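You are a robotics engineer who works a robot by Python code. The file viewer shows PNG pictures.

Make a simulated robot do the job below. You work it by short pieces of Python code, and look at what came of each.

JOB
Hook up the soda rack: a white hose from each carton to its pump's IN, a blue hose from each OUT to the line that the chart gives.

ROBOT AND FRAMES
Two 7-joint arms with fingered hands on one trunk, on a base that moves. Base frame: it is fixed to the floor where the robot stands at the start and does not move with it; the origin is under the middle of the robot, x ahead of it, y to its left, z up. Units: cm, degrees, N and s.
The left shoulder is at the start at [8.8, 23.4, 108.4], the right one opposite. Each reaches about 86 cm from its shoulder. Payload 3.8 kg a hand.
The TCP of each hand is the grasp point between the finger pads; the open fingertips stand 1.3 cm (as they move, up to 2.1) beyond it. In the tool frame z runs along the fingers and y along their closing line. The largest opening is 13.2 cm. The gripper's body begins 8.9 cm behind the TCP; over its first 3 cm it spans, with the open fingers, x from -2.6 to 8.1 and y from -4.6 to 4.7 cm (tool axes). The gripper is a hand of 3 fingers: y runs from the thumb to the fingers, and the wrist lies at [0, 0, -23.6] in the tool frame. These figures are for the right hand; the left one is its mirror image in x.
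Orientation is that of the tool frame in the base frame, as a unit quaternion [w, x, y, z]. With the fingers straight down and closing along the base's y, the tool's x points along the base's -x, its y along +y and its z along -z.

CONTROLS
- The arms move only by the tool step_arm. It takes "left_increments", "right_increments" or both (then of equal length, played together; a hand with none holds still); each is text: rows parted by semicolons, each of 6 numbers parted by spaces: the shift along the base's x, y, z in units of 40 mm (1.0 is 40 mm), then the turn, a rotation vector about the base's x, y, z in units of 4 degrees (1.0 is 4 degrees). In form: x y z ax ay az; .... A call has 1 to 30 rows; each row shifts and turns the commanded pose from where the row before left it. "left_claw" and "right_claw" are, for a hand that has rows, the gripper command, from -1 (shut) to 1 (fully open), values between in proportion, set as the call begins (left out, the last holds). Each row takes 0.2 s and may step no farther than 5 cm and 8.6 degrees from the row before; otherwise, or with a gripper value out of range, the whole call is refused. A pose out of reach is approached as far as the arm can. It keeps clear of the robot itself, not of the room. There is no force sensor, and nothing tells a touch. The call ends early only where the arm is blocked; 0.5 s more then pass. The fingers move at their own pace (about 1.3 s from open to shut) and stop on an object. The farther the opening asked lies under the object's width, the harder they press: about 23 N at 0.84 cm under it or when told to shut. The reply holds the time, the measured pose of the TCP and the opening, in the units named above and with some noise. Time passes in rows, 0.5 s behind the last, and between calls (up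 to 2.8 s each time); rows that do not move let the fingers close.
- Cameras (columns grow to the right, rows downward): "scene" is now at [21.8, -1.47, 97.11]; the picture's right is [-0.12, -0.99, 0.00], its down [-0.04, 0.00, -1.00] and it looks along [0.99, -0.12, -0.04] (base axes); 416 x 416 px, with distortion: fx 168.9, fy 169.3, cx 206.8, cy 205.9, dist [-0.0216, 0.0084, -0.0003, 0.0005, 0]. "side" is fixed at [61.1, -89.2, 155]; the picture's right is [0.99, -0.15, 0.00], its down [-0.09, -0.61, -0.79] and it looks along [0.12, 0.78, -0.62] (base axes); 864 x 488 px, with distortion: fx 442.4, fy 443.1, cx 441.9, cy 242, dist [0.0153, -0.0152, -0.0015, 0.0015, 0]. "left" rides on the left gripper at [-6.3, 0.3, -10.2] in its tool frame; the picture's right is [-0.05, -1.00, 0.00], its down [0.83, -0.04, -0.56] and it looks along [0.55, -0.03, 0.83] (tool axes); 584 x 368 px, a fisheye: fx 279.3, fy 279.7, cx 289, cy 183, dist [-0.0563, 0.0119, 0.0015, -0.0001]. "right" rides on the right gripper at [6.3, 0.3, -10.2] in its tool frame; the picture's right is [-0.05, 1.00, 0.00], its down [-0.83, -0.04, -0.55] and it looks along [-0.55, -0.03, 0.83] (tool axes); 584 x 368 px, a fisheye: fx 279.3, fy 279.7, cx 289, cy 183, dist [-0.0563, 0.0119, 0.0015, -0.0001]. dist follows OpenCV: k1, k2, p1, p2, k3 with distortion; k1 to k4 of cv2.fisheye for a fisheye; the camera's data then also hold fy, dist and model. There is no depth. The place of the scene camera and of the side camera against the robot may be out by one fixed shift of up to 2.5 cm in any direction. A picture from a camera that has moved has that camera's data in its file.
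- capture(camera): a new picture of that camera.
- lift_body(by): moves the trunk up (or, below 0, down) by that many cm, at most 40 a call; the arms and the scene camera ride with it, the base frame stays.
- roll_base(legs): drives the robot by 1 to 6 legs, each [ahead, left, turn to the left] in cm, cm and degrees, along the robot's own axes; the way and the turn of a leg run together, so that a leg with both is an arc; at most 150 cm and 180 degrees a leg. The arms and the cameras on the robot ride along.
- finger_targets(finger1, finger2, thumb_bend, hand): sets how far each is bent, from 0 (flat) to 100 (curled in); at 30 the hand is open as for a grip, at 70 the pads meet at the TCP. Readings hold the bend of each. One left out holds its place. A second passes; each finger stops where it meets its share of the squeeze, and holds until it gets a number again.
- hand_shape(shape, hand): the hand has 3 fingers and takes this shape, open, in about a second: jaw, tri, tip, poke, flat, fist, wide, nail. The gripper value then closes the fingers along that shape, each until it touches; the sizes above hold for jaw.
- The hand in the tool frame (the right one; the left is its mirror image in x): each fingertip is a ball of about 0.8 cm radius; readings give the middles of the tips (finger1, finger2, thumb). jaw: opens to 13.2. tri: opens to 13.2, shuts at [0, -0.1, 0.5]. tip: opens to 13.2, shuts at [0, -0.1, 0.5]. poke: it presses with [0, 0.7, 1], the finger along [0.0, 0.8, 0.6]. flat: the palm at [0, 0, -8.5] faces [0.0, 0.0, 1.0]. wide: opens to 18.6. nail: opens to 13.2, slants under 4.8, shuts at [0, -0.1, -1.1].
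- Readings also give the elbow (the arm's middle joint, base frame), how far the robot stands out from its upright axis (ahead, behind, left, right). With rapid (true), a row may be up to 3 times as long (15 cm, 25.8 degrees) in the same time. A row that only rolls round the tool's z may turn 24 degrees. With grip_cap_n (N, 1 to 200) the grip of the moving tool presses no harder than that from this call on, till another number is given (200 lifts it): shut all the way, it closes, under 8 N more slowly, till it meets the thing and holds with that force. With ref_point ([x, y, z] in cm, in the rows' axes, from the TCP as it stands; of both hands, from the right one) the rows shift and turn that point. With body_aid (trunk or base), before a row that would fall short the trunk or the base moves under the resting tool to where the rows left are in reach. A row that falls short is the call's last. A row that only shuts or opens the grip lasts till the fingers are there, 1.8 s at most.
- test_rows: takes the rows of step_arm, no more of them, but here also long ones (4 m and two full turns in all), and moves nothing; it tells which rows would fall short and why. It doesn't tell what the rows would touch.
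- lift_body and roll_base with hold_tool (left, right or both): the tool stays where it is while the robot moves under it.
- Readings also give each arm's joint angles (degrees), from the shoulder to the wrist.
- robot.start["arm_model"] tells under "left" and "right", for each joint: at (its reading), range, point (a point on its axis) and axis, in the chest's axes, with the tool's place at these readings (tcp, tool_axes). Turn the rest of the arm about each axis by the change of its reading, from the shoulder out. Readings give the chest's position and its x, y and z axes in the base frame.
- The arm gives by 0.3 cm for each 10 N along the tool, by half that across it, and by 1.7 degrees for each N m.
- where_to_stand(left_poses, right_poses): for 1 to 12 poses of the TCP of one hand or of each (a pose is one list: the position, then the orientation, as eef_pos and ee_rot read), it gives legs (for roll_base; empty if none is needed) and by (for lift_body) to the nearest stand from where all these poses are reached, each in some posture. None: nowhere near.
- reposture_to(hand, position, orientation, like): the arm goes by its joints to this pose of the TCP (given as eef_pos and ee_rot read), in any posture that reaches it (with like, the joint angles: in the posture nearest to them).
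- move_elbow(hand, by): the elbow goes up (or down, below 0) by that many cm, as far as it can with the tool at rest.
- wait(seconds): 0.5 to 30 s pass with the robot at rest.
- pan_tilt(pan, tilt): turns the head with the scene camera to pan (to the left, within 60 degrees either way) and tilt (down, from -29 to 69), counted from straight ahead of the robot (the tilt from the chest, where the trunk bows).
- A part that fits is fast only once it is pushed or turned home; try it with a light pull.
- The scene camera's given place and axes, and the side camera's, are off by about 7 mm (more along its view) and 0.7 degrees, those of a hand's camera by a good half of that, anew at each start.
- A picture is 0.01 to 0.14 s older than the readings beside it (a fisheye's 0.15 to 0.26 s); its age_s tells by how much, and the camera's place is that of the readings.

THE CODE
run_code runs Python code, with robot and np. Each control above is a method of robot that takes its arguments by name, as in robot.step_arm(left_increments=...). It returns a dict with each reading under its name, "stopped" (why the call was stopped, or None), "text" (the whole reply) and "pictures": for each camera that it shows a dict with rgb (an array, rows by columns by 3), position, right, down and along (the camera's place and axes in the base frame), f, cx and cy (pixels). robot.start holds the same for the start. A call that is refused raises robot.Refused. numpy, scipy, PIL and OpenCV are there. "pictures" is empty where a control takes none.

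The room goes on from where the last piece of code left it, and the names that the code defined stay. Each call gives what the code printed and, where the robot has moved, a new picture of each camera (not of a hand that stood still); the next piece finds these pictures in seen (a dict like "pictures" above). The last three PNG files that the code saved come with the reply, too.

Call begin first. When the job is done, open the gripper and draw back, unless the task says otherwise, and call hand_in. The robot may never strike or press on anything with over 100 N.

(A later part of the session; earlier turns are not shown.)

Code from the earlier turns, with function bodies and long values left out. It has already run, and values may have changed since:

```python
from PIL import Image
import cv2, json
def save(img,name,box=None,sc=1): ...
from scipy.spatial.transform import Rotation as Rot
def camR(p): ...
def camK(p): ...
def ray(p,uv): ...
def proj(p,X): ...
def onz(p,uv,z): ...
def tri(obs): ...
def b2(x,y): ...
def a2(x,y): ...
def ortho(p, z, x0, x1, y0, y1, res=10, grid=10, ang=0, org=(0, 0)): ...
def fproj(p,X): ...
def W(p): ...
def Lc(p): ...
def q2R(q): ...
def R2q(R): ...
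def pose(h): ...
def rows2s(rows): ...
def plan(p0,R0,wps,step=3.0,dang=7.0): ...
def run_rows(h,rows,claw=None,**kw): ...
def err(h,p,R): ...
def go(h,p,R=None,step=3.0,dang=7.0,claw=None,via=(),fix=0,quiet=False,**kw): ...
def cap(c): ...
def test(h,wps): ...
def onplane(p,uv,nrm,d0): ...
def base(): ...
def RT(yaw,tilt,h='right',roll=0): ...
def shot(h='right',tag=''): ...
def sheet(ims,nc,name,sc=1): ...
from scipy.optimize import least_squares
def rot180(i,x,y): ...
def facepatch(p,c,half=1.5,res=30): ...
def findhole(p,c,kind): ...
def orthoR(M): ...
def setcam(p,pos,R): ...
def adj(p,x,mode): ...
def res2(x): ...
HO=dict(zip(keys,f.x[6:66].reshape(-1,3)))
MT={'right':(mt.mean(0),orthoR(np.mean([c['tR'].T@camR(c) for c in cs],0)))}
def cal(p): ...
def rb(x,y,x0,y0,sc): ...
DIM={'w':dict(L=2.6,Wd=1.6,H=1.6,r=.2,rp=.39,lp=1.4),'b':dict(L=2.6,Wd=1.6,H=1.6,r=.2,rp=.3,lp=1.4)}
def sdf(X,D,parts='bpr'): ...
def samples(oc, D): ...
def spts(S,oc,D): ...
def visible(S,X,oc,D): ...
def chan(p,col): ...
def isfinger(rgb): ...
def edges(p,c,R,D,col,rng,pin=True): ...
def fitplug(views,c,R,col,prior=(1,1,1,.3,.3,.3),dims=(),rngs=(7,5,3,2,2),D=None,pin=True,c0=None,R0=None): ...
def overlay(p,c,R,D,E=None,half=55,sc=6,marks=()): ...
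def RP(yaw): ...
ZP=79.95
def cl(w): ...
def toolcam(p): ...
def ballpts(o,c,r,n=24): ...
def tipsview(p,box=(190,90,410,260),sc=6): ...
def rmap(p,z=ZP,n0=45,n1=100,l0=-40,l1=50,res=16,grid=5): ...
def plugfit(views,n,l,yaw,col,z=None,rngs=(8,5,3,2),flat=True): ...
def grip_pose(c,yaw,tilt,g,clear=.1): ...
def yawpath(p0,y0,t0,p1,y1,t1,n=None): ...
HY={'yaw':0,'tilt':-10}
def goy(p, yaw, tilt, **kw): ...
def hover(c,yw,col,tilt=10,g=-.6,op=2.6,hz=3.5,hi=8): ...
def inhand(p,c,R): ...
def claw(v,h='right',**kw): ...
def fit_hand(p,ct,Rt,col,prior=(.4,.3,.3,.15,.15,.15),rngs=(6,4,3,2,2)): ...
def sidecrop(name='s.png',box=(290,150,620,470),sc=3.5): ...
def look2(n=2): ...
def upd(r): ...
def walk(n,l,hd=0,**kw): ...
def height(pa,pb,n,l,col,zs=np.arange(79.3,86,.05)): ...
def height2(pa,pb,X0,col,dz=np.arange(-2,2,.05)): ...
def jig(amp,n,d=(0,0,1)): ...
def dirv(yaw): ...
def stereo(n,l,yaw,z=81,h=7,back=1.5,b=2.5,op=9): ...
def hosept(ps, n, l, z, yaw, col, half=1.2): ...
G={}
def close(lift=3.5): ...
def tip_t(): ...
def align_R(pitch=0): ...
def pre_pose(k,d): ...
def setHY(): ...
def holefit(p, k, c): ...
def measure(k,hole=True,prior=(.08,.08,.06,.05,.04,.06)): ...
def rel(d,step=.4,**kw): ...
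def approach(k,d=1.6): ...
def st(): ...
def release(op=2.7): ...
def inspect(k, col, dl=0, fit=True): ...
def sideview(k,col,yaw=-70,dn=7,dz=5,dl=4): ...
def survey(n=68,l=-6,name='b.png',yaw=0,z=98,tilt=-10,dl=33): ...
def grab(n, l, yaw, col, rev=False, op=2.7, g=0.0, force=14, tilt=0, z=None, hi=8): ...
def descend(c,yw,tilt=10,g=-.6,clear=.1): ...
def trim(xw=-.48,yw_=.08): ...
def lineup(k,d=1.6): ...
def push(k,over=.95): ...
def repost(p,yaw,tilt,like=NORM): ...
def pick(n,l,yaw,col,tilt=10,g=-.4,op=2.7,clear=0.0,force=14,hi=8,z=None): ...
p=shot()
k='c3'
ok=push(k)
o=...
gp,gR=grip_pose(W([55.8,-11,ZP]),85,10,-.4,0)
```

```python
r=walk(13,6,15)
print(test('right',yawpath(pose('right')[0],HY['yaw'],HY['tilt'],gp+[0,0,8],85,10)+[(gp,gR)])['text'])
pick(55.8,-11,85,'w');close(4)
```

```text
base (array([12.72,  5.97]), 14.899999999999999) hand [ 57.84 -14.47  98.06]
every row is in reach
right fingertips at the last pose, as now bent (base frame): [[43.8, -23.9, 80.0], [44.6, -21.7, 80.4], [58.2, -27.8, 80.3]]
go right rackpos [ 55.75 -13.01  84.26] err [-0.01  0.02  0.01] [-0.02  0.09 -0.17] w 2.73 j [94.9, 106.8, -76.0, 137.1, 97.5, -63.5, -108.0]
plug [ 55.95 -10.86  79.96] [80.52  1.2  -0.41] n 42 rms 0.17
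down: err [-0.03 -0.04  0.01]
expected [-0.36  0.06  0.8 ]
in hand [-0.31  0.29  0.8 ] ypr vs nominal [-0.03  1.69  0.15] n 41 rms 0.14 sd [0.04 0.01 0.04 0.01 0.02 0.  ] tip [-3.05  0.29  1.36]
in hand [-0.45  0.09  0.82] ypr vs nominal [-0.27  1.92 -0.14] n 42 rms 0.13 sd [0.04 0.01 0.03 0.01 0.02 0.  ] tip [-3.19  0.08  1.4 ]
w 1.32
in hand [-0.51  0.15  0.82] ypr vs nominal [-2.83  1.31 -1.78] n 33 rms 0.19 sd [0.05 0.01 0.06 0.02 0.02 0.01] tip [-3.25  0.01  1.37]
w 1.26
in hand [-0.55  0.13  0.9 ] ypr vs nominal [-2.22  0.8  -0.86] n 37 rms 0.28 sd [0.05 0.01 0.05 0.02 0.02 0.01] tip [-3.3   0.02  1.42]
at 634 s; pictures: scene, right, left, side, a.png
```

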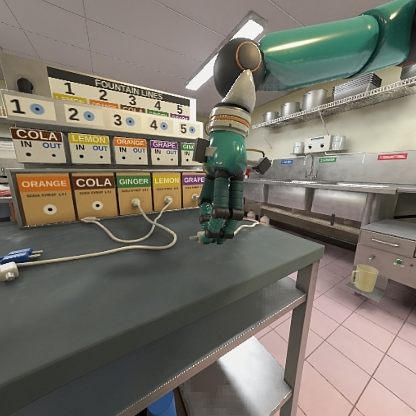

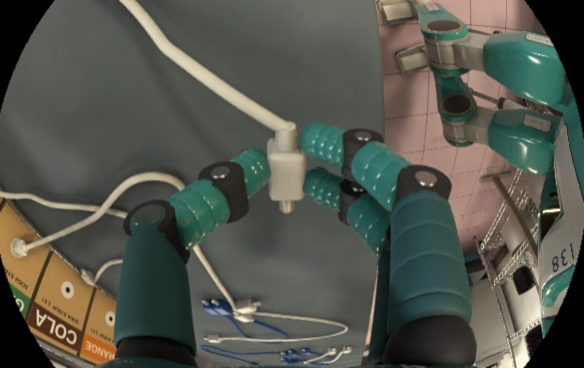

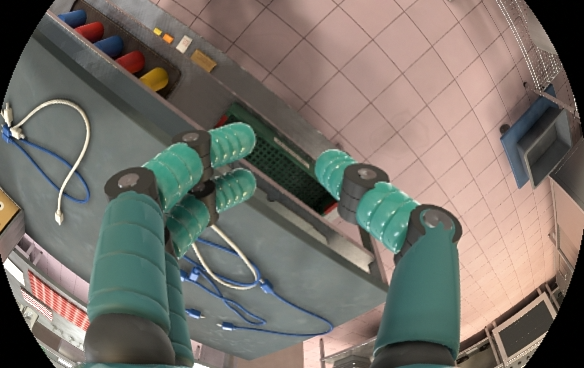

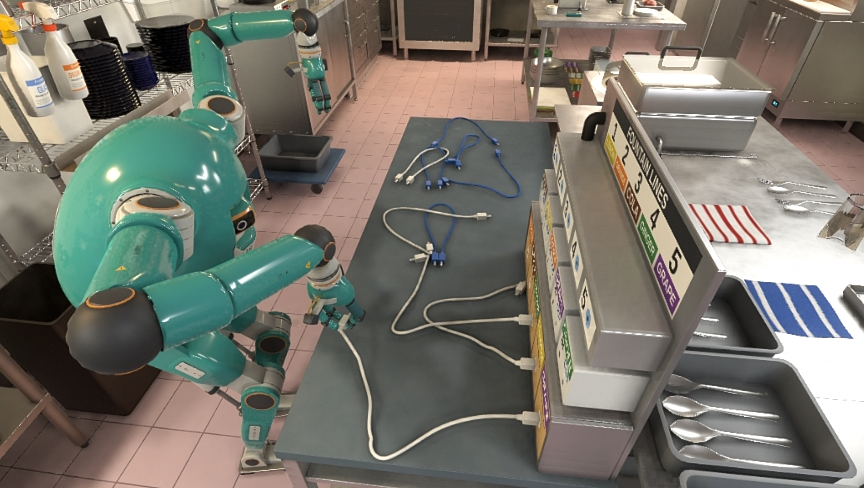

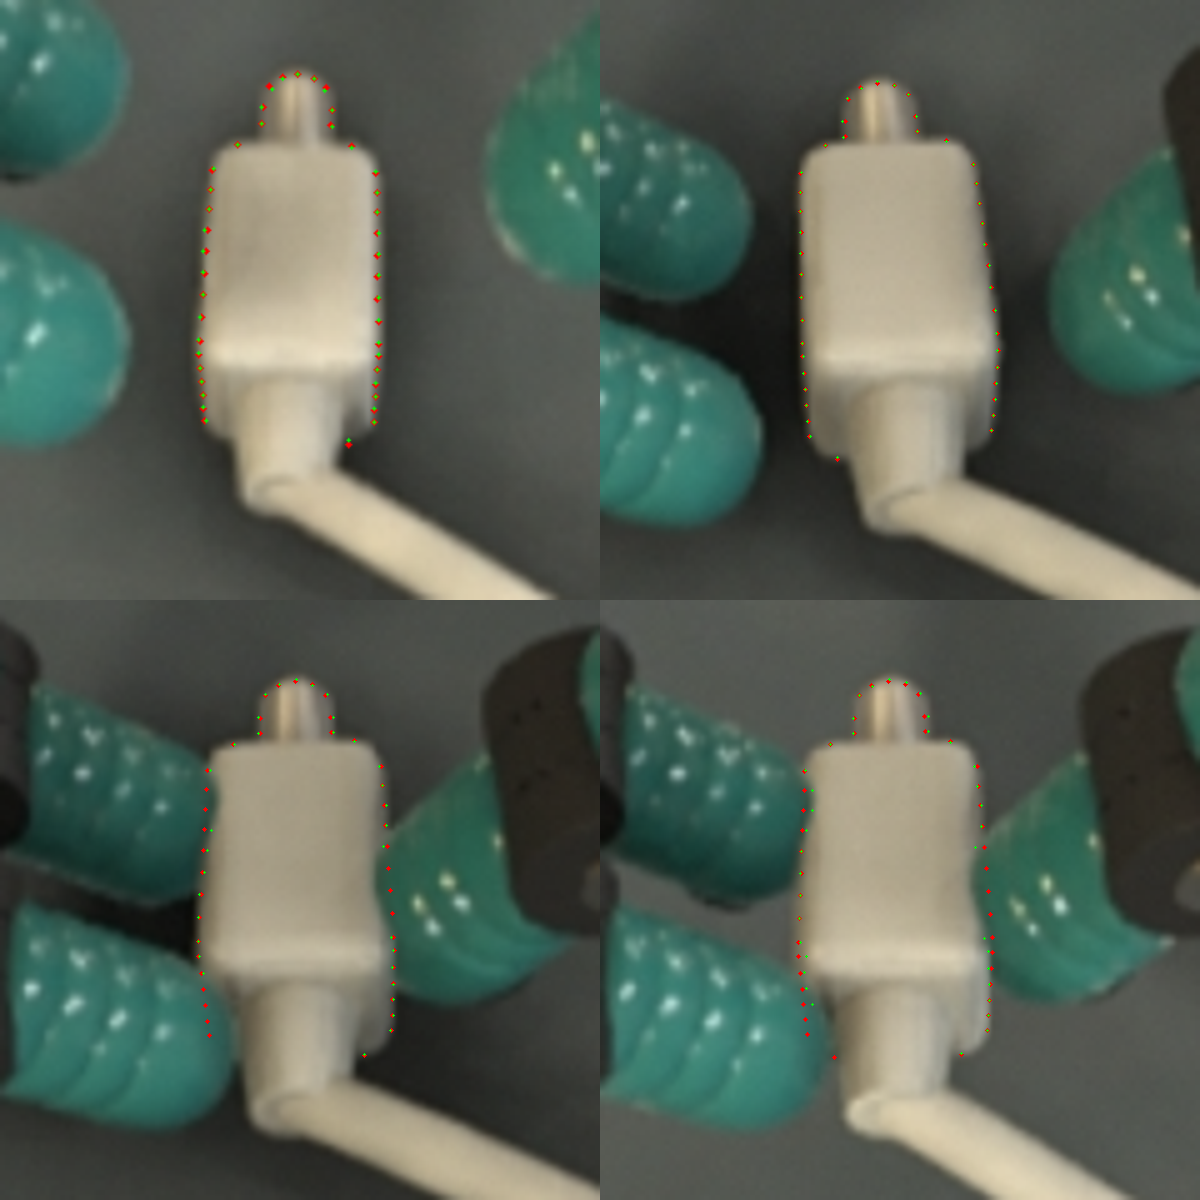

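```python
r=goy(W([66,-9,92]),60,10,step=1.5,quiet=True)
r=goy(W([78,-11,99]),25,10,step=1.5)
r=walk(20.5,6,25,hold_tool='right')
upd(robot.pan_tilt(pan=-40,tilt=8))
r=goy(W([85,-14,99.5]),5,10,step=1.5)
p=shot();G['ct'],G['Rt'],o=fit_hand(p,G['ct'],G['Rt'],'w',prior=(.2,.15,.15,.1,.08,.12),rngs=(7,5,3,2,2))
k='i4';e=lineup(k)
sheet([cv2.resize(o,(800,800)),G['im']],2,'b.png')
```

```text
go right rackpos [ 78.01 -11.15  98.97] err [0.03 0.15 0.03] [-0.02  0.02 -0.07] w 1.14 j [117.9, 81.5, -75.9, 87.3, 99.8, -89.2, -66.8]
base (array([20.31,  5.68]), 25.1) hand [ 77.91 -11.    98.88]
go right rackpos [ 85.08 -13.96  99.6 ] err [-0.08 -0.02 -0.1 ] [-0.06  0.03  0.2 ] w 1.14 j [111.8, 102.8, -70.2, 98.5, 99.8, -92.6, -46.4]
in hand [-0.54  0.08  0.93] ypr vs nominal [-2.91 -0.02  1.19] n 35 rms 0.27 sd [0.1  0.01 0.09 0.02 0.03 0.01] tip [-3.29 -0.06  1.41]
in hand [-0.56  0.08  0.93] ypr vs nominal [-2.79  0.69  0.18] n 34 rms 0.31 sd [0.05 0.01 0.04 0.02 0.02 0.01] tip [-3.31 -0.06  1.44]
go right rackpos [ 90.8  -14.63  99.18] err [-0.03 -0.1   0.08] [0.12 0.04 0.21] w 1.15 j [110.9, 95.7, -70.2, 84.2, 96.0, -92.7, -51.9]
in hand [-0.56  0.06  0.93] ypr vs nominal [-2.46  0.62  0.85] n 28 rms 0.33 sd [0.02 0.01 0.02 0.02 0.01 0.01] tip [-3.31 -0.06  1.45]
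hole seen off by [0.   0.04 0.06] r 0.45 rms 0.013 n 24
tip - hole [-1.54  0.07 -0.17] axis yaw 0.1 pitch 0.2 w 1.15
in hand [-0.58  0.08  0.93] ypr vs nominal [-3.06  0.33  0.96] n 26 rms 0.33 sd [0.02 0.01 0.02 0.01 0.02 0.01] tip [-3.33 -0.07  1.43]
hole seen off by [ 0.    0.06 -0.19] r 0.46 rms 0.009 n 24
tip - hole [-1.61 -0.1   0.22] axis yaw -0.5 pitch 0.4 w 1.13
in hand [-0.58  0.08  0.93] ypr vs nominal [-3.24  0.51  0.75] n 25 rms 0.31 sd [0.02 0.01 0.02 0.01 0.02 0.01] tip [-3.33 -0.08  1.44]
hole seen off by [ 0.    0.05 -0.05] r 0.46 rms 0.014 n 24
tip - hole [-1.22  0.04 -0.11] axis yaw -0.8 pitch 0.3 w 1.13
at 650 s; pictures: scene, right, left, side, b.png
```

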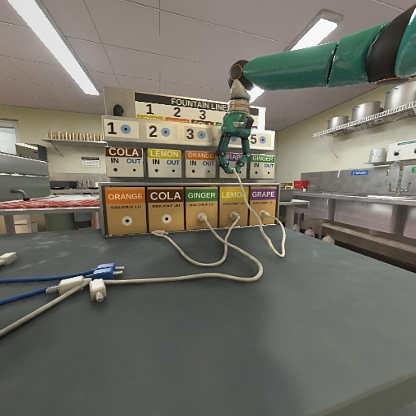

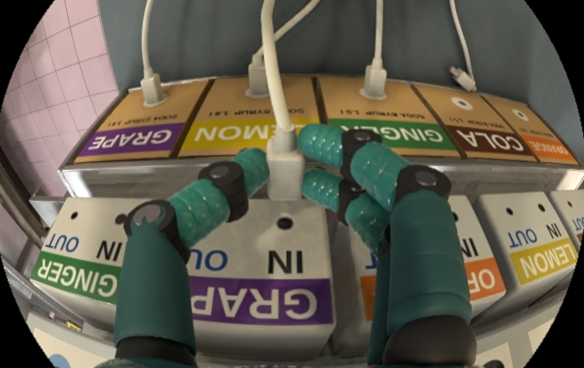

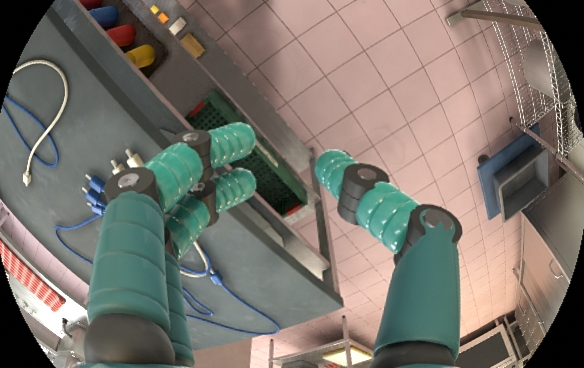

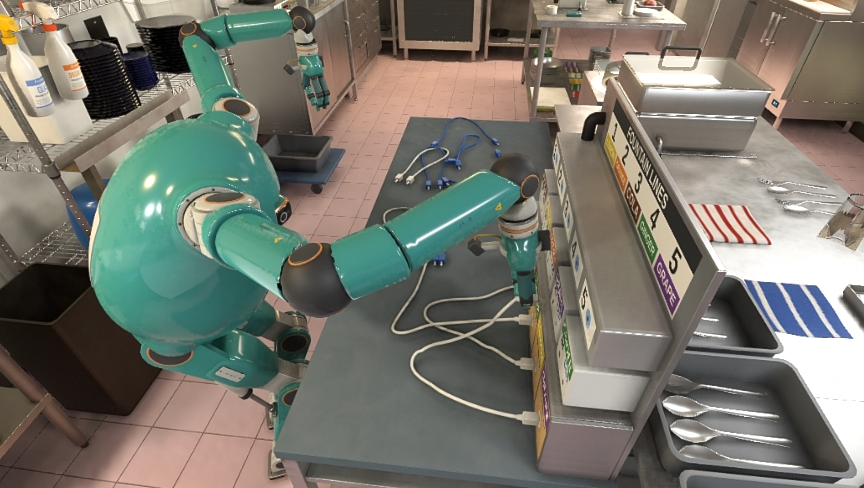

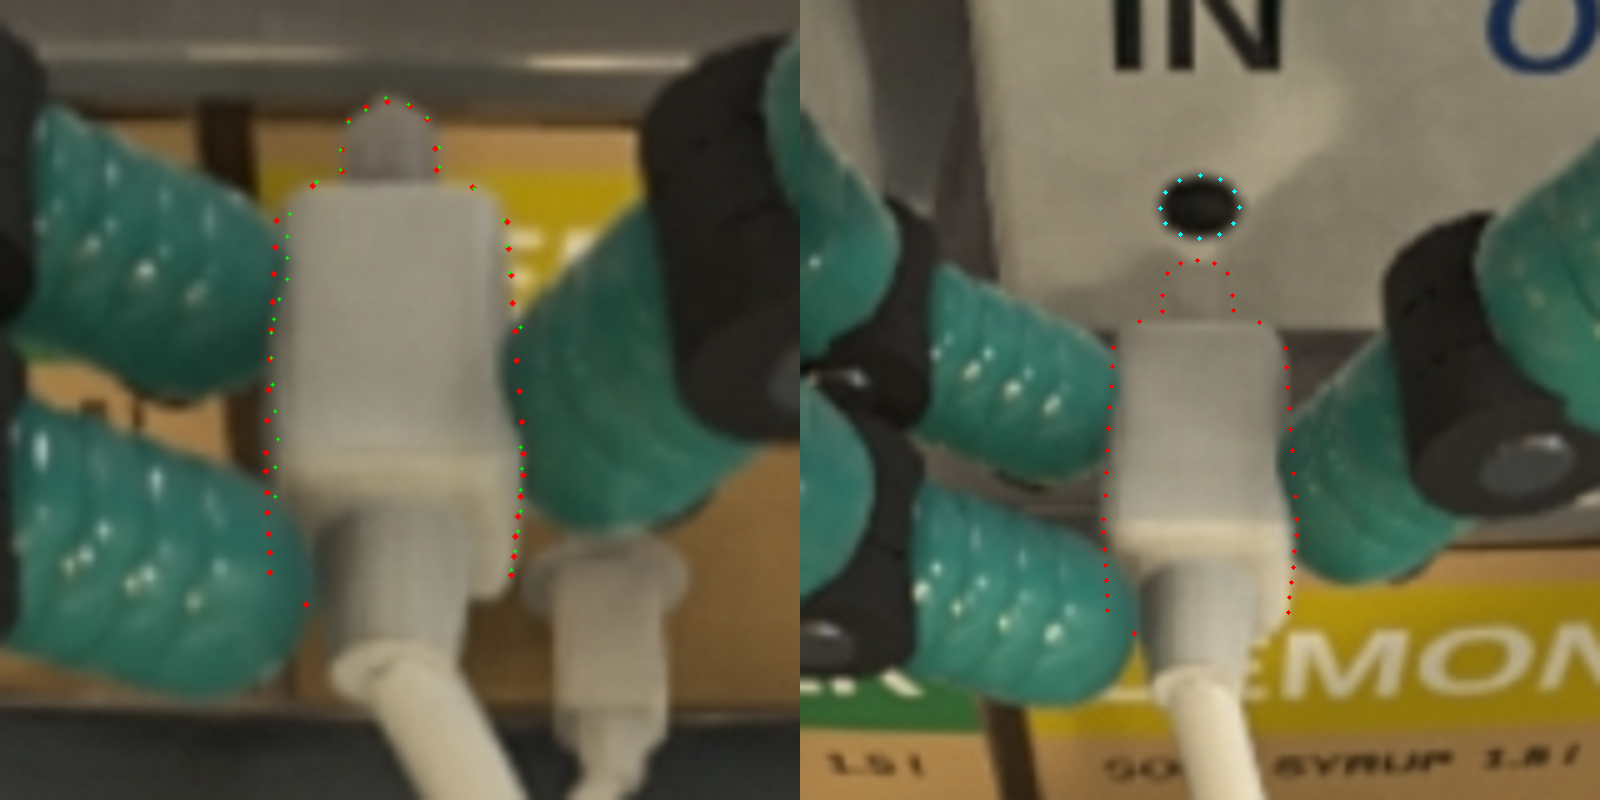

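```python
USED={'c5','c4','c3'}
def pnp(q,k=None):
    ob=[]
    for kk,h in HO.items():
        if kk in USED or kk==k:continue
        f=findhole(q,h,kk[0])
        if f and np.linalg.norm(f[1]-h)<.45 and abs(f[2]-(.92 if kk[0] in 'ci' else .72))<.09: ob.append((kk,f[0],.15))
    if k:
        h,rad,rms,n=holefit(q,k,HO[k]);ob.append((k,proj(q,W(h)),.15))
    if not ob:return q,[]
    def cam(x):
        R=camR(q);return setcam(q,q['position']+R@x[:3],R@Rot.from_rotvec(x[3:]).as_matrix())
    f=least_squares(lambda x:np.r_[np.concatenate([(fproj(cam(x),W(HO[a])[None])[0]-u)/s_ for a,u,s_ in ob]),x/np.array([.08]*3+[.0015]*3)],np.zeros(6),loss='soft_l1',f_scale=1.5)
    q2=cam(f.x);print('pnp',[a[0] for a in ob],'shift',Lc(q2['position']-q['position']),'res %.2f'%(np.sqrt(np.mean(f.fun[:-6]**2))*.15))
    return q2,ob
def measure(k,hole=True,prior=(.08,.08,.06,.05,.04,.06)):
    p=shot();q=cal(p)
    G['ct'],G['Rt'],o=fit_hand(p,G['ct'],G['Rt'],G['col'],prior=prior,rngs=(4,3,2,2))
    if not hole: USED.add(k)
    q,ob=pnp(q,k if hole else None)
    if not hole: USED.discard(k)
    t,Rm=MT['right'];Rc=camR(q);f=lambda x:Lc(q['position']+Rc@(Rm.T@(x-t)))
    tip=f(tip_t());ax=f(tip_t()+G['Rt'][:,0])-tip
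    h=HO[k].copy()
    e=tip-h;print('tip - hole',e.round(3),'axis yaw %.1f pitch %.1f'%(np.degrees(np.arctan2(ax[1],ax[0])),np.degrees(np.arcsin(ax[2]))),'w',p['w'])
    box=(205,105,365,265);sc=5
    im=np.array(Image.fromarray(p['rgb']).crop(box).resize((160*sc,160*sc),Image.BICUBIC));g=lambda u:tuple(int(v) for v in (u-box[:2]+.5)*sc)
    rad=.46 if k[0] in 'ci' else .365
    for a in np.radians(np.arange(0,360,30)): cv2.circle(im,g(proj(q,W(h+[0,rad*np.cos(a),rad*np.sin(a)]))),2,(0,255,255),-1)
    tq=toolcam(p);D=DIM[G['col']];oc=(tq['position']-G['ct'])@G['Rt'];S=samples(oc,D);X,N=spts(S,oc,D)
    for u in fproj(tq,X@G['Rt'].T+G['ct'])[visible(S,X,oc,D)]: cv2.circle(im,g(u),2,(255,0,0),-1)
    G['im']=im[::-1,::-1].copy();G['p']=p
    return e,ax
e,ax=measure(k,prior=(.03,.03,.02,.02,.02,.02));G['e']=e
if np.hypot(e[1],e[2])<.15:
    ok=push(k)
    if ok: USED.add(k);release()
```

```text
in hand [-0.58  0.08  0.93] ypr vs nominal [-3.44  0.53  0.68] n 27 rms 0.33 sd [0.02 0.01 0.02 0.01 0.02 0.01] tip [-3.33 -0.09  1.44]
pnp ['c1', 'c2', 'i2', 'o2', 'o5', 'i4'] shift [-0.02 -0.07  0.05] res 0.05
tip - hole [-1.24  0.02 -0.1 ] axis yaw -0.9 pitch 0.3 w 1.13
in hand [-0.61  0.14  0.94] ypr vs nominal [-6.7   0.66  0.57] n 28 rms 0.33 sd [0.03 0.01 0.02 0.02 0.02 0.01] tip [-3.35 -0.18  1.45]
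pnp ['c2', 'i2', 'o2', 'i3', 'i5', 'o5'] shift [-0.01 -0.05  0.04] res 0.05
tip - hole [ 0.72  0.01 -0.14] axis yaw -4.2 pitch -0.0 w 1.22
tcp [ 93.9  -14.76  99.18] tilt 9.83 cam [ 86.08 -14.75 108.34] w 1.26
in hand [-0.52  0.18  0.92] ypr vs nominal [-5.34  0.56  0.03] n 22 rms 0.35 sd [0.04 0.01 0.02 0.02 0.02 0.01] tip [-3.26 -0.08  1.43]
pnp ['c2', 'i2', 'o2', 'i3', 'i5', 'o5'] shift [-0.07 -0.   -0.13] res 0.10
tip - hole [ 1.52 -0.01 -0.09] axis yaw -2.4 pitch -0.5 w 1.26
tcp [ 93.69 -14.67  99.1 ] tilt 11.09 cam [ 85.5  -14.64 107.98] w 1.26
in hand [-0.69  0.17  0.95] ypr vs nominal [-4.6   0.55  0.02] n 20 rms 0.23 sd [0.04 0.01 0.02 0.02 0.02 0.01] tip [-3.44 -0.05  1.46]
pnp ['i2', 'o2', 'i3', 'i5', 'o5'] shift [ 0.07 -0.09  0.05] res 0.03
tip - hole [ 1.43 -0.01 -0.04] axis yaw -2.1 pitch 0.5 w 1.26
tcp [ 93.85 -14.78  99.24] tilt 10.4 cam [ 85.83 -14.69 108.24] w 1.27
depth in / home / pulled 0.72 1.52 1.43
at 665 s; pictures: scene, right, side, c.png
```

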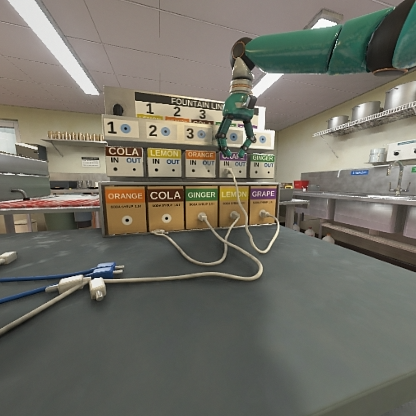

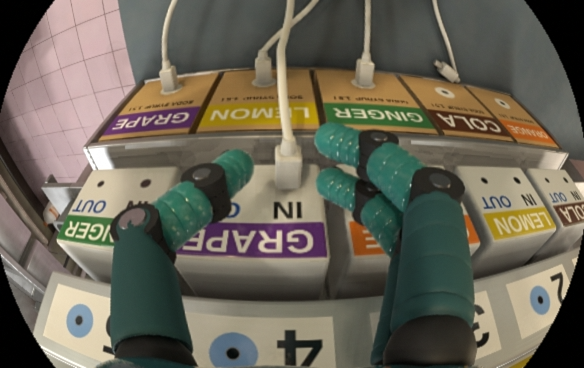

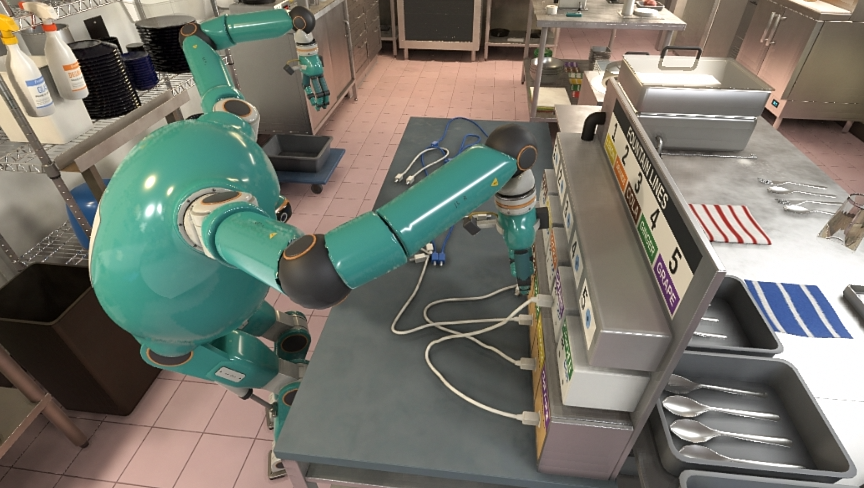

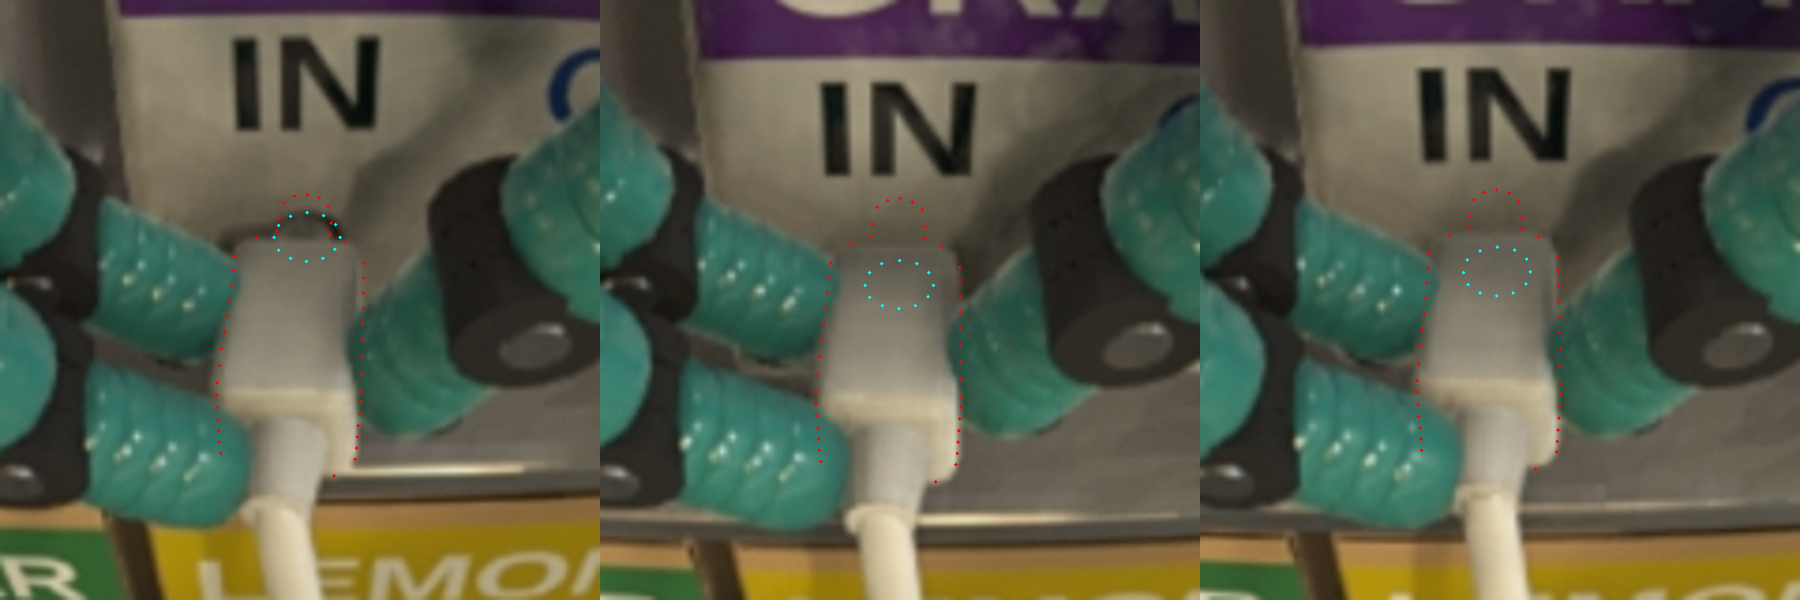

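```python
r=goy(W([86,-8,104]),0,10,quiet=True)
r=walk(20.5,24,25)
upd(robot.pan_tilt(pan=-40,tilt=12))
r=goy(W([85,6,96]),10,10,claw=cl(1.8),quiet=True)
r=goy(W([85,4,85]),15,5,quiet=True);p=cal(shot());save(rmap(p,z=79.6,n0=76,n1=96,l0=-6,l1=14,res=40,grid=2),'a.png')
```

```text
base (array([20.38, 24.04]), 25.2) hand [ 86.15  10.35 104.01]
at 672 s; pictures: scene, right, left, side, a.png
```

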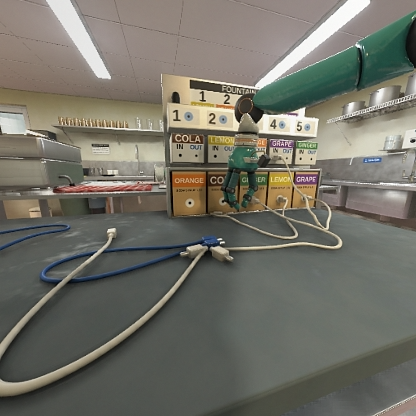

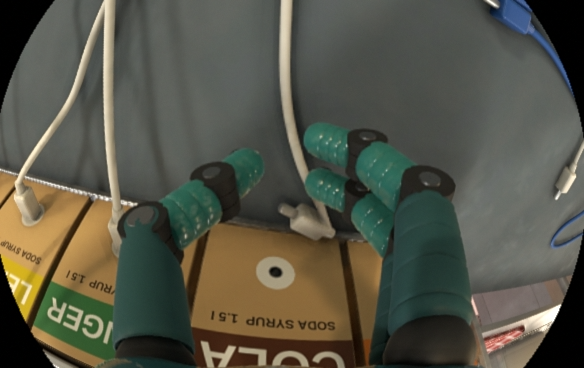

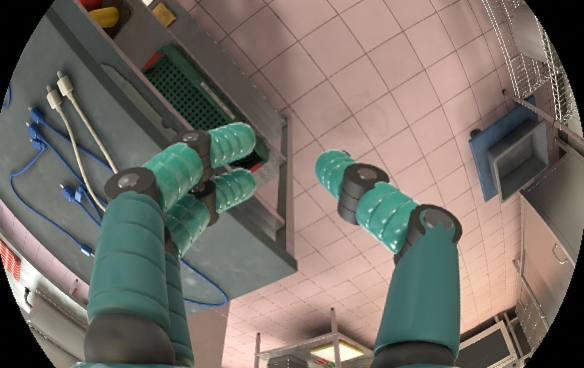

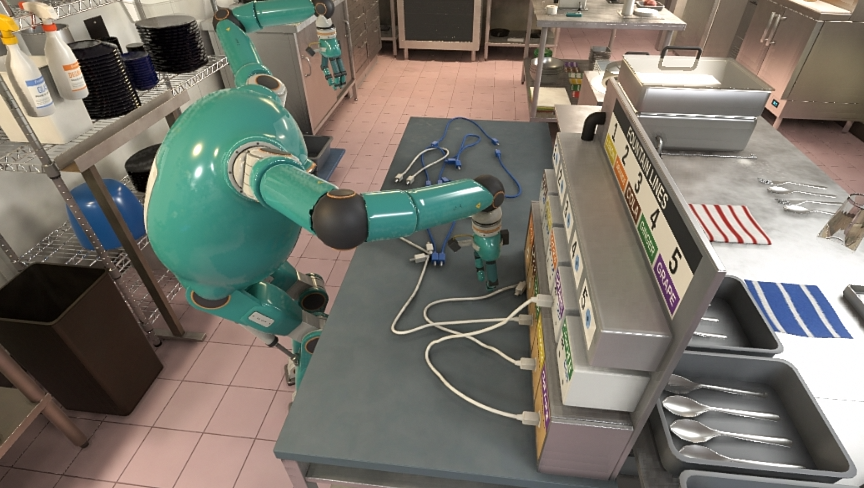

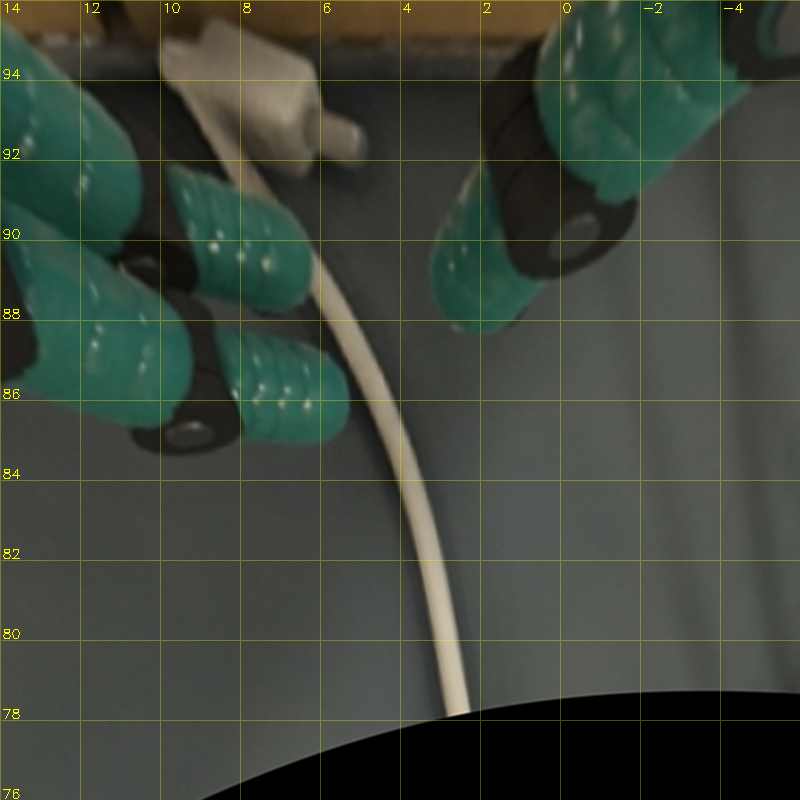

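```python
r=goy(W([88.3,5.5,84]),30,5,quiet=True,fix=1)
r=goy(W([88.3,5.5,80.65]),30,5,step=.8)
r=claw(cl(.8))
r=goy(W([86,10,80.65]),42,5,step=.8,quiet=True)
r=goy(W([82,13.5,80.65]),58,5,step=.8)
r=claw(cl(2.2));r=goy(W([82,13,88]),58,5,step=1.2,quiet=True)
pa=survey(70,18)
```

```text
go right rackpos [88.28  5.45 80.67] err [ 0.04  0.04 -0.02] [-0.03 -0.04  0.35] w 1.74 j [94.6, 92.6, -80.0, 90.1, 98.1, -69.3, -75.0]
go right rackpos [82.02 13.49 80.87] err [-0.02  0.02 -0.22] [-0.26  0.08 -0.18] w 0.76 j [97.0, 89.8, -79.8, 104.0, 95.1, -69.4, -86.4]
at 686 s; pictures: scene, right, side, b.png
```

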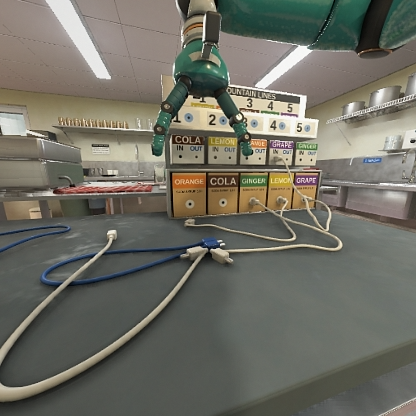

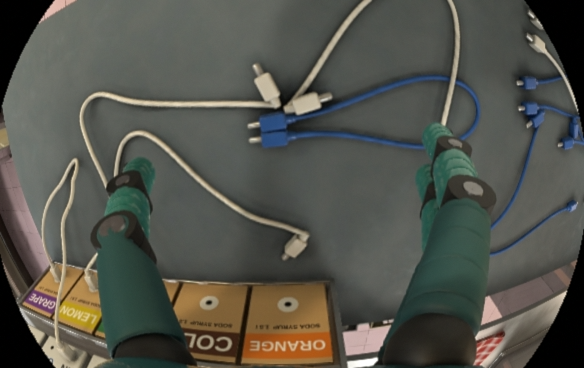

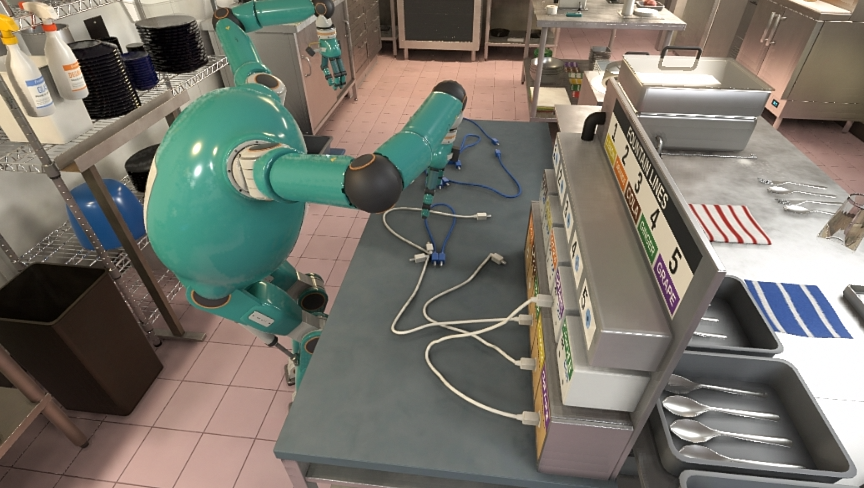

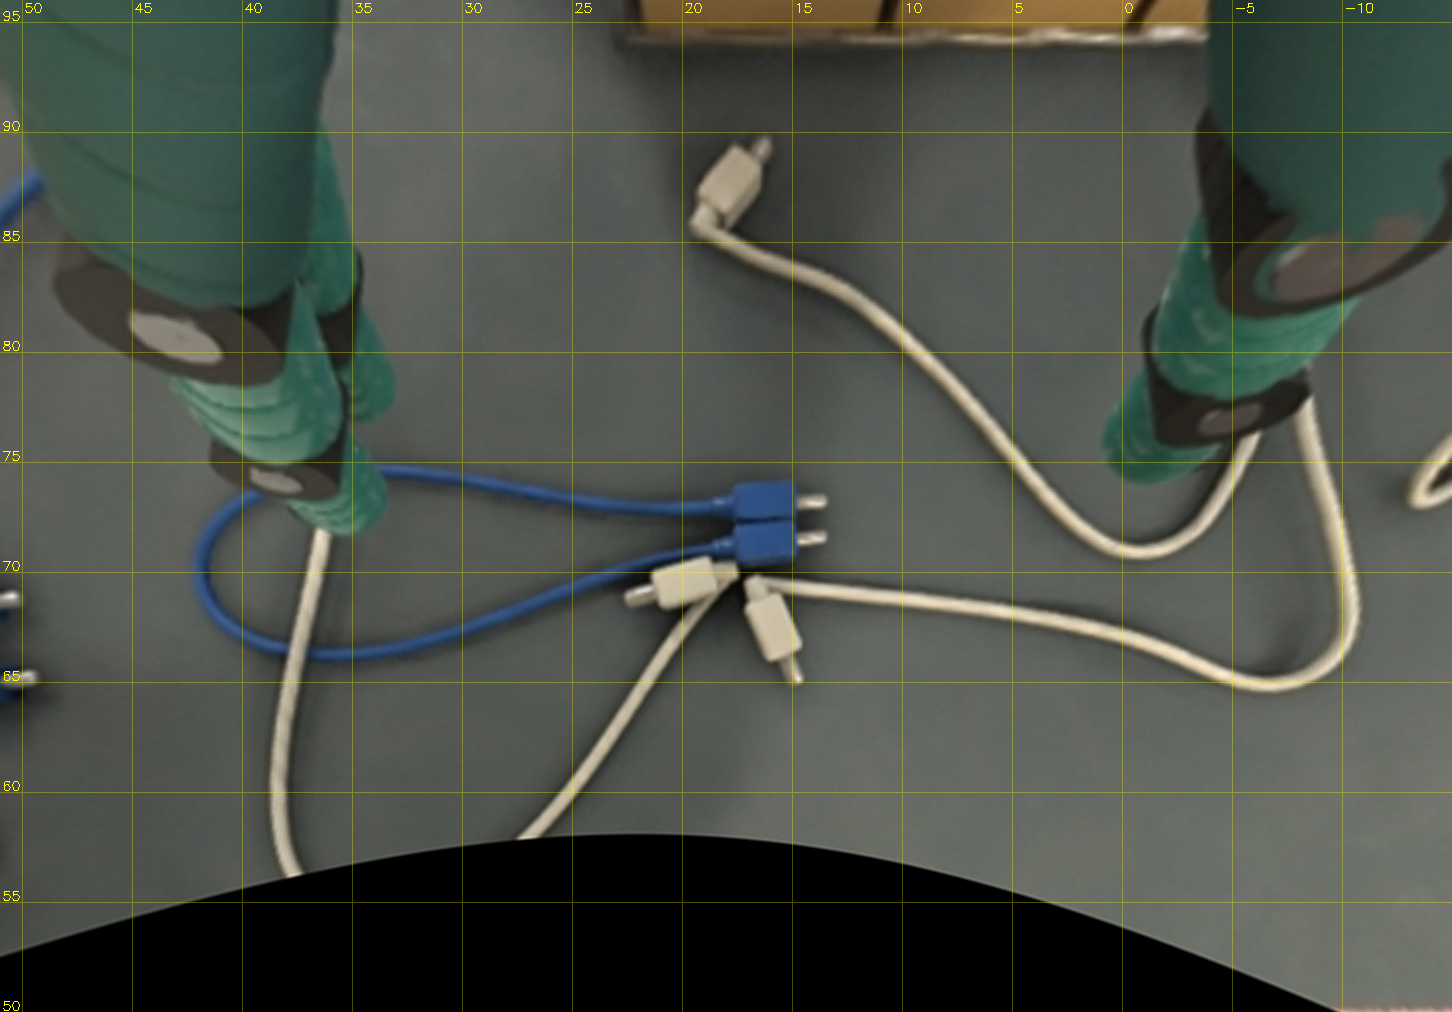

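```python
hy=grab(67.4,15.8,-155,'w',rev=True,g=.25,op=2.5)
print(hy)
r=goy(W([65,14,83]),hy-30,0,step=1,quiet=True)
r=goy(W([62,12,83]),-80,0,step=1,quiet=True)
r=goy(W([62,11,80.75]),-80,0,step=.8)
r=claw(cl(2.8),grip_cap_n=200)
r=goy(W([63,11,88]),-80,0,step=1.5,quiet=True)
r=goy(W([66,8,92]),0,0,quiet=True);p=cal(shot());save(rmap(p,n0=52,n1=82,l0=-12,l1=28,res=30),'a.png')
```

```text
plug [67.43 15.96 79.96] [-156.39   -0.24    0.21] n 42 rms 0.18
down: err [-0.13  0.11 -0.19]
w 1.3
23.607672305268693
go right rackpos [61.89 10.89 80.68] err [0.13 0.08 0.07] [-0.01 -0.16  0.08] w 1.28 j [47.2, 96.8, -24.4, 144.1, 88.2, -82.0, 80.5]
at 706 s; pictures: scene, right, side, g.png, a.png
```

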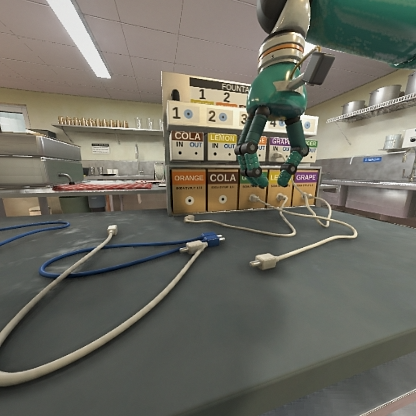

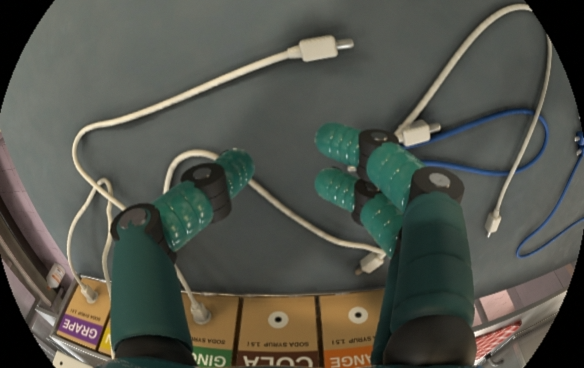

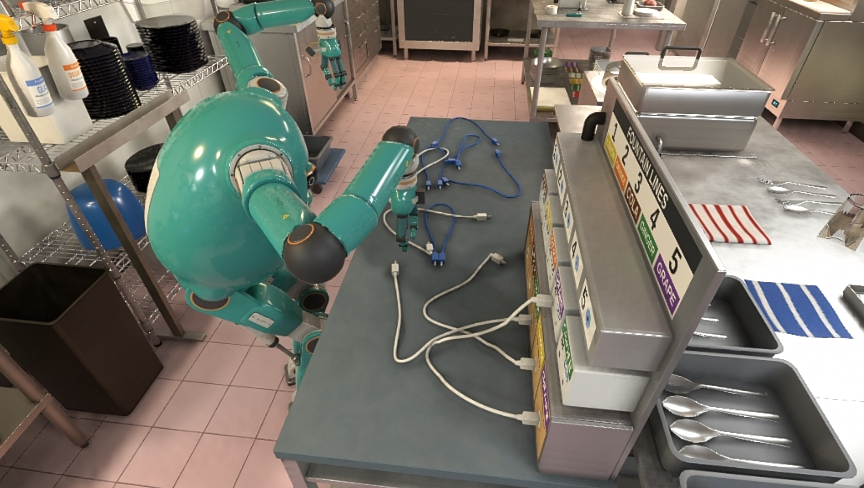

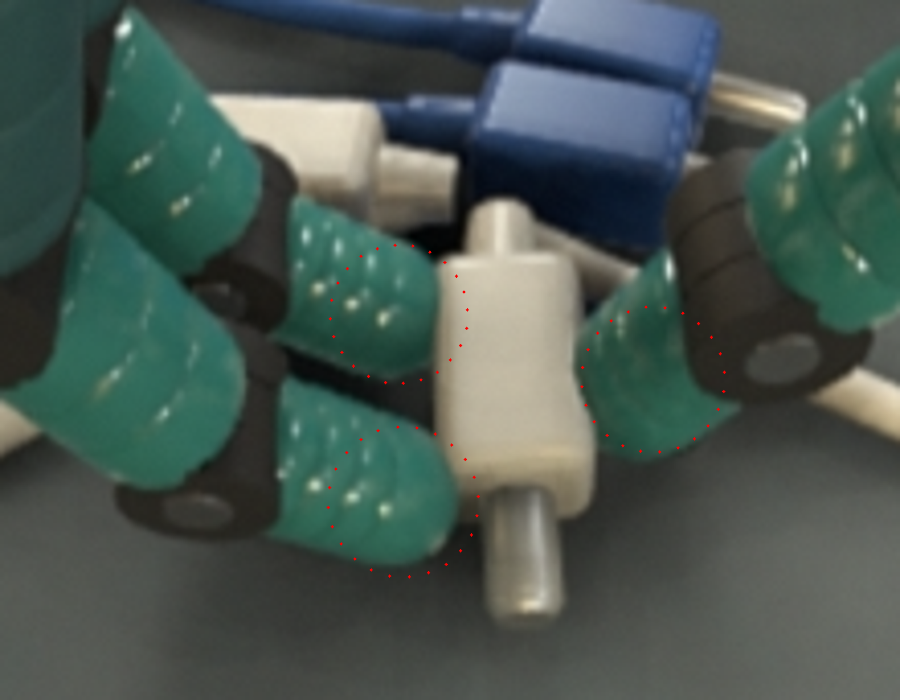

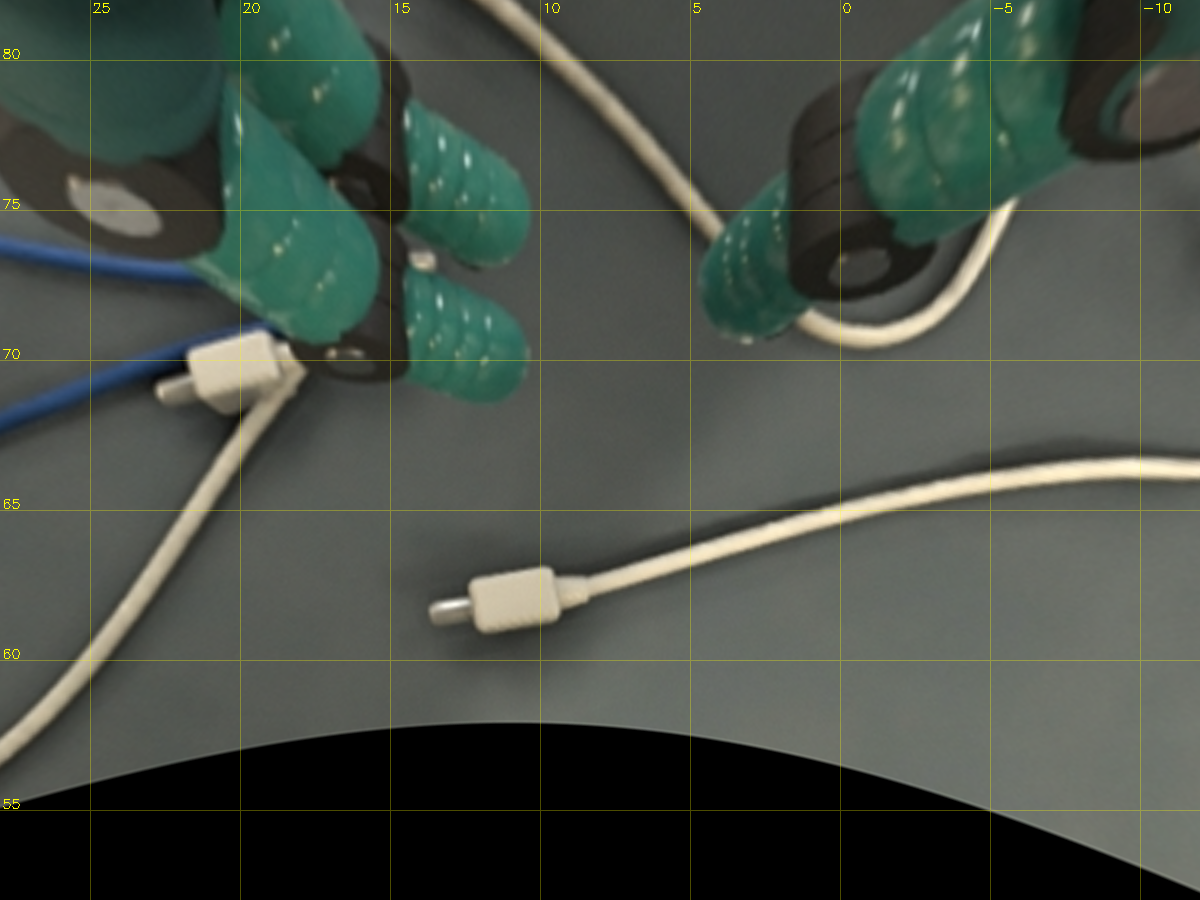

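```python
import inspect
print(USED, HY)
r=robot.wait(seconds=0.5)
print(r['text'])
```

```text
{'i4', 'c3', 'c5', 'c4'} {'yaw': np.float64(-0.004816869407278546), 'tilt': 0}
t: 706.8
left_eef_pos: [48.01, 68.58, 102.14]
left_ee_rot: [0.0, 0.954, 0.299, 0.001]
left_gripper_width: 2.55
left_shape: jaw
left_bend: [62.0, 62.0, 62.0]
left_fingertips: [[-1.22, 2.16, 0.49], [1.21, 2.09, 0.54], [0.01, -2.3, 0.44]]
left_joint angles: [97.7, 133.8, -54.6, 119.5, 121.5, -97.2, -48.2]
left_elbow: [18.69, 69.67, 120.45]
right_eef_pos: [65.84, -8.99, 91.95]
right_ee_rot: [0.002, 0.128, 0.992, -0.002]
right_gripper_width: 2.72
right_shape: jaw
right_bend: [62.0, 62.0, 62.0]
right_fingertips: [[1.2, 2.19, 0.47], [-1.2, 2.2, 0.49], [-0.02, -2.34, 0.38]]
right_joint angles: [28.3, 98.5, 18.5, 132.7, 107.1, -98.9, -11.5]
right_elbow: [50.14, -33.73, 109.9]
trunk travel left (down, up): [-37.0, 11.1]
robot x, y, heading: [25.82, 18.12, 10.5]
stands out: [39.2, 28.0, 59.6, 62.3]
chest position: [30.29, 18.8, 106.7]
chest axes: [[0.8725, 0.1612, -0.4613], [-0.1817, 0.9834, 0.0], [0.4537, 0.0838, 0.8872]]
head pan, tilt: [-39.9, 11.9]
at 707 s; pictures: scene, side
```

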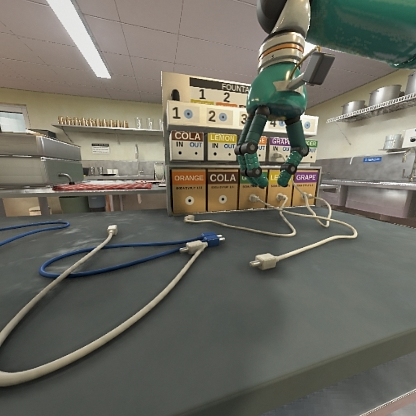

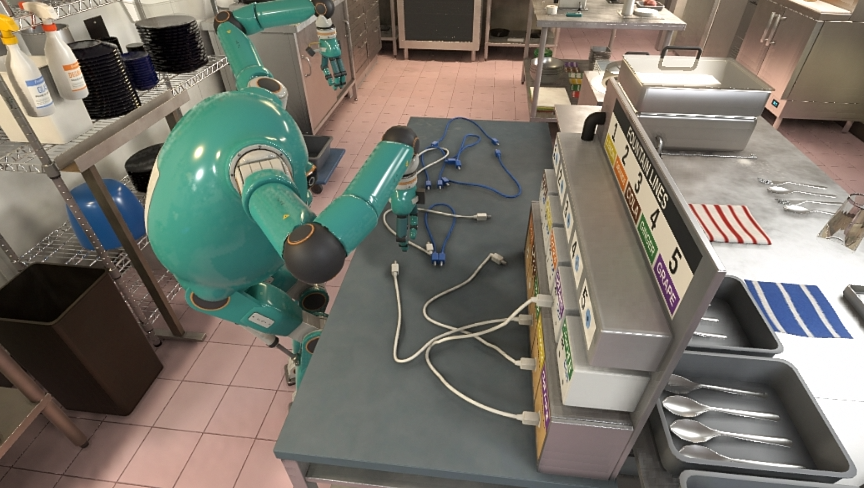

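```python
walk(16,22,25,hold_tool='right')
pick(62.0,10.9,100,'w')
sheet(G['ov'],2,'a.png')
```

```text
base (array([16.64, 21.78]), 25.2) hand [66.01  8.   91.96]
go right rackpos [62.6   8.83 84.27] err [-0.12  0.16  0.  ] [-0.15  0.01 -0.06] w 2.72 j [15.3, 101.1, 11.0, 131.8, 100.7, -73.6, -117.9]
plug [61.85 10.8  80.01] [100.46  -1.09  -0.1 ] n 44 rms 0.26
down: err [-0.06  0.03 -0.12]
expected [-0.31  0.16  0.81]
in hand [-0.2   0.18  0.85] ypr vs nominal [-0.01 -1.92  0.01] n 42 rms 0.19 sd [0.04 0.01 0.05 0.01 0.02 0.01] tip [-2.97  0.18  1.24]
in hand [-0.41  0.07  0.87] ypr vs nominal [ 0.03 -2.28  0.14] n 42 rms 0.17 sd [0.03 0.01 0.03 0.01 0.02 0.01] tip [-3.18  0.07  1.25]
at 721 s; pictures: scene, right, left, side, a.png
```

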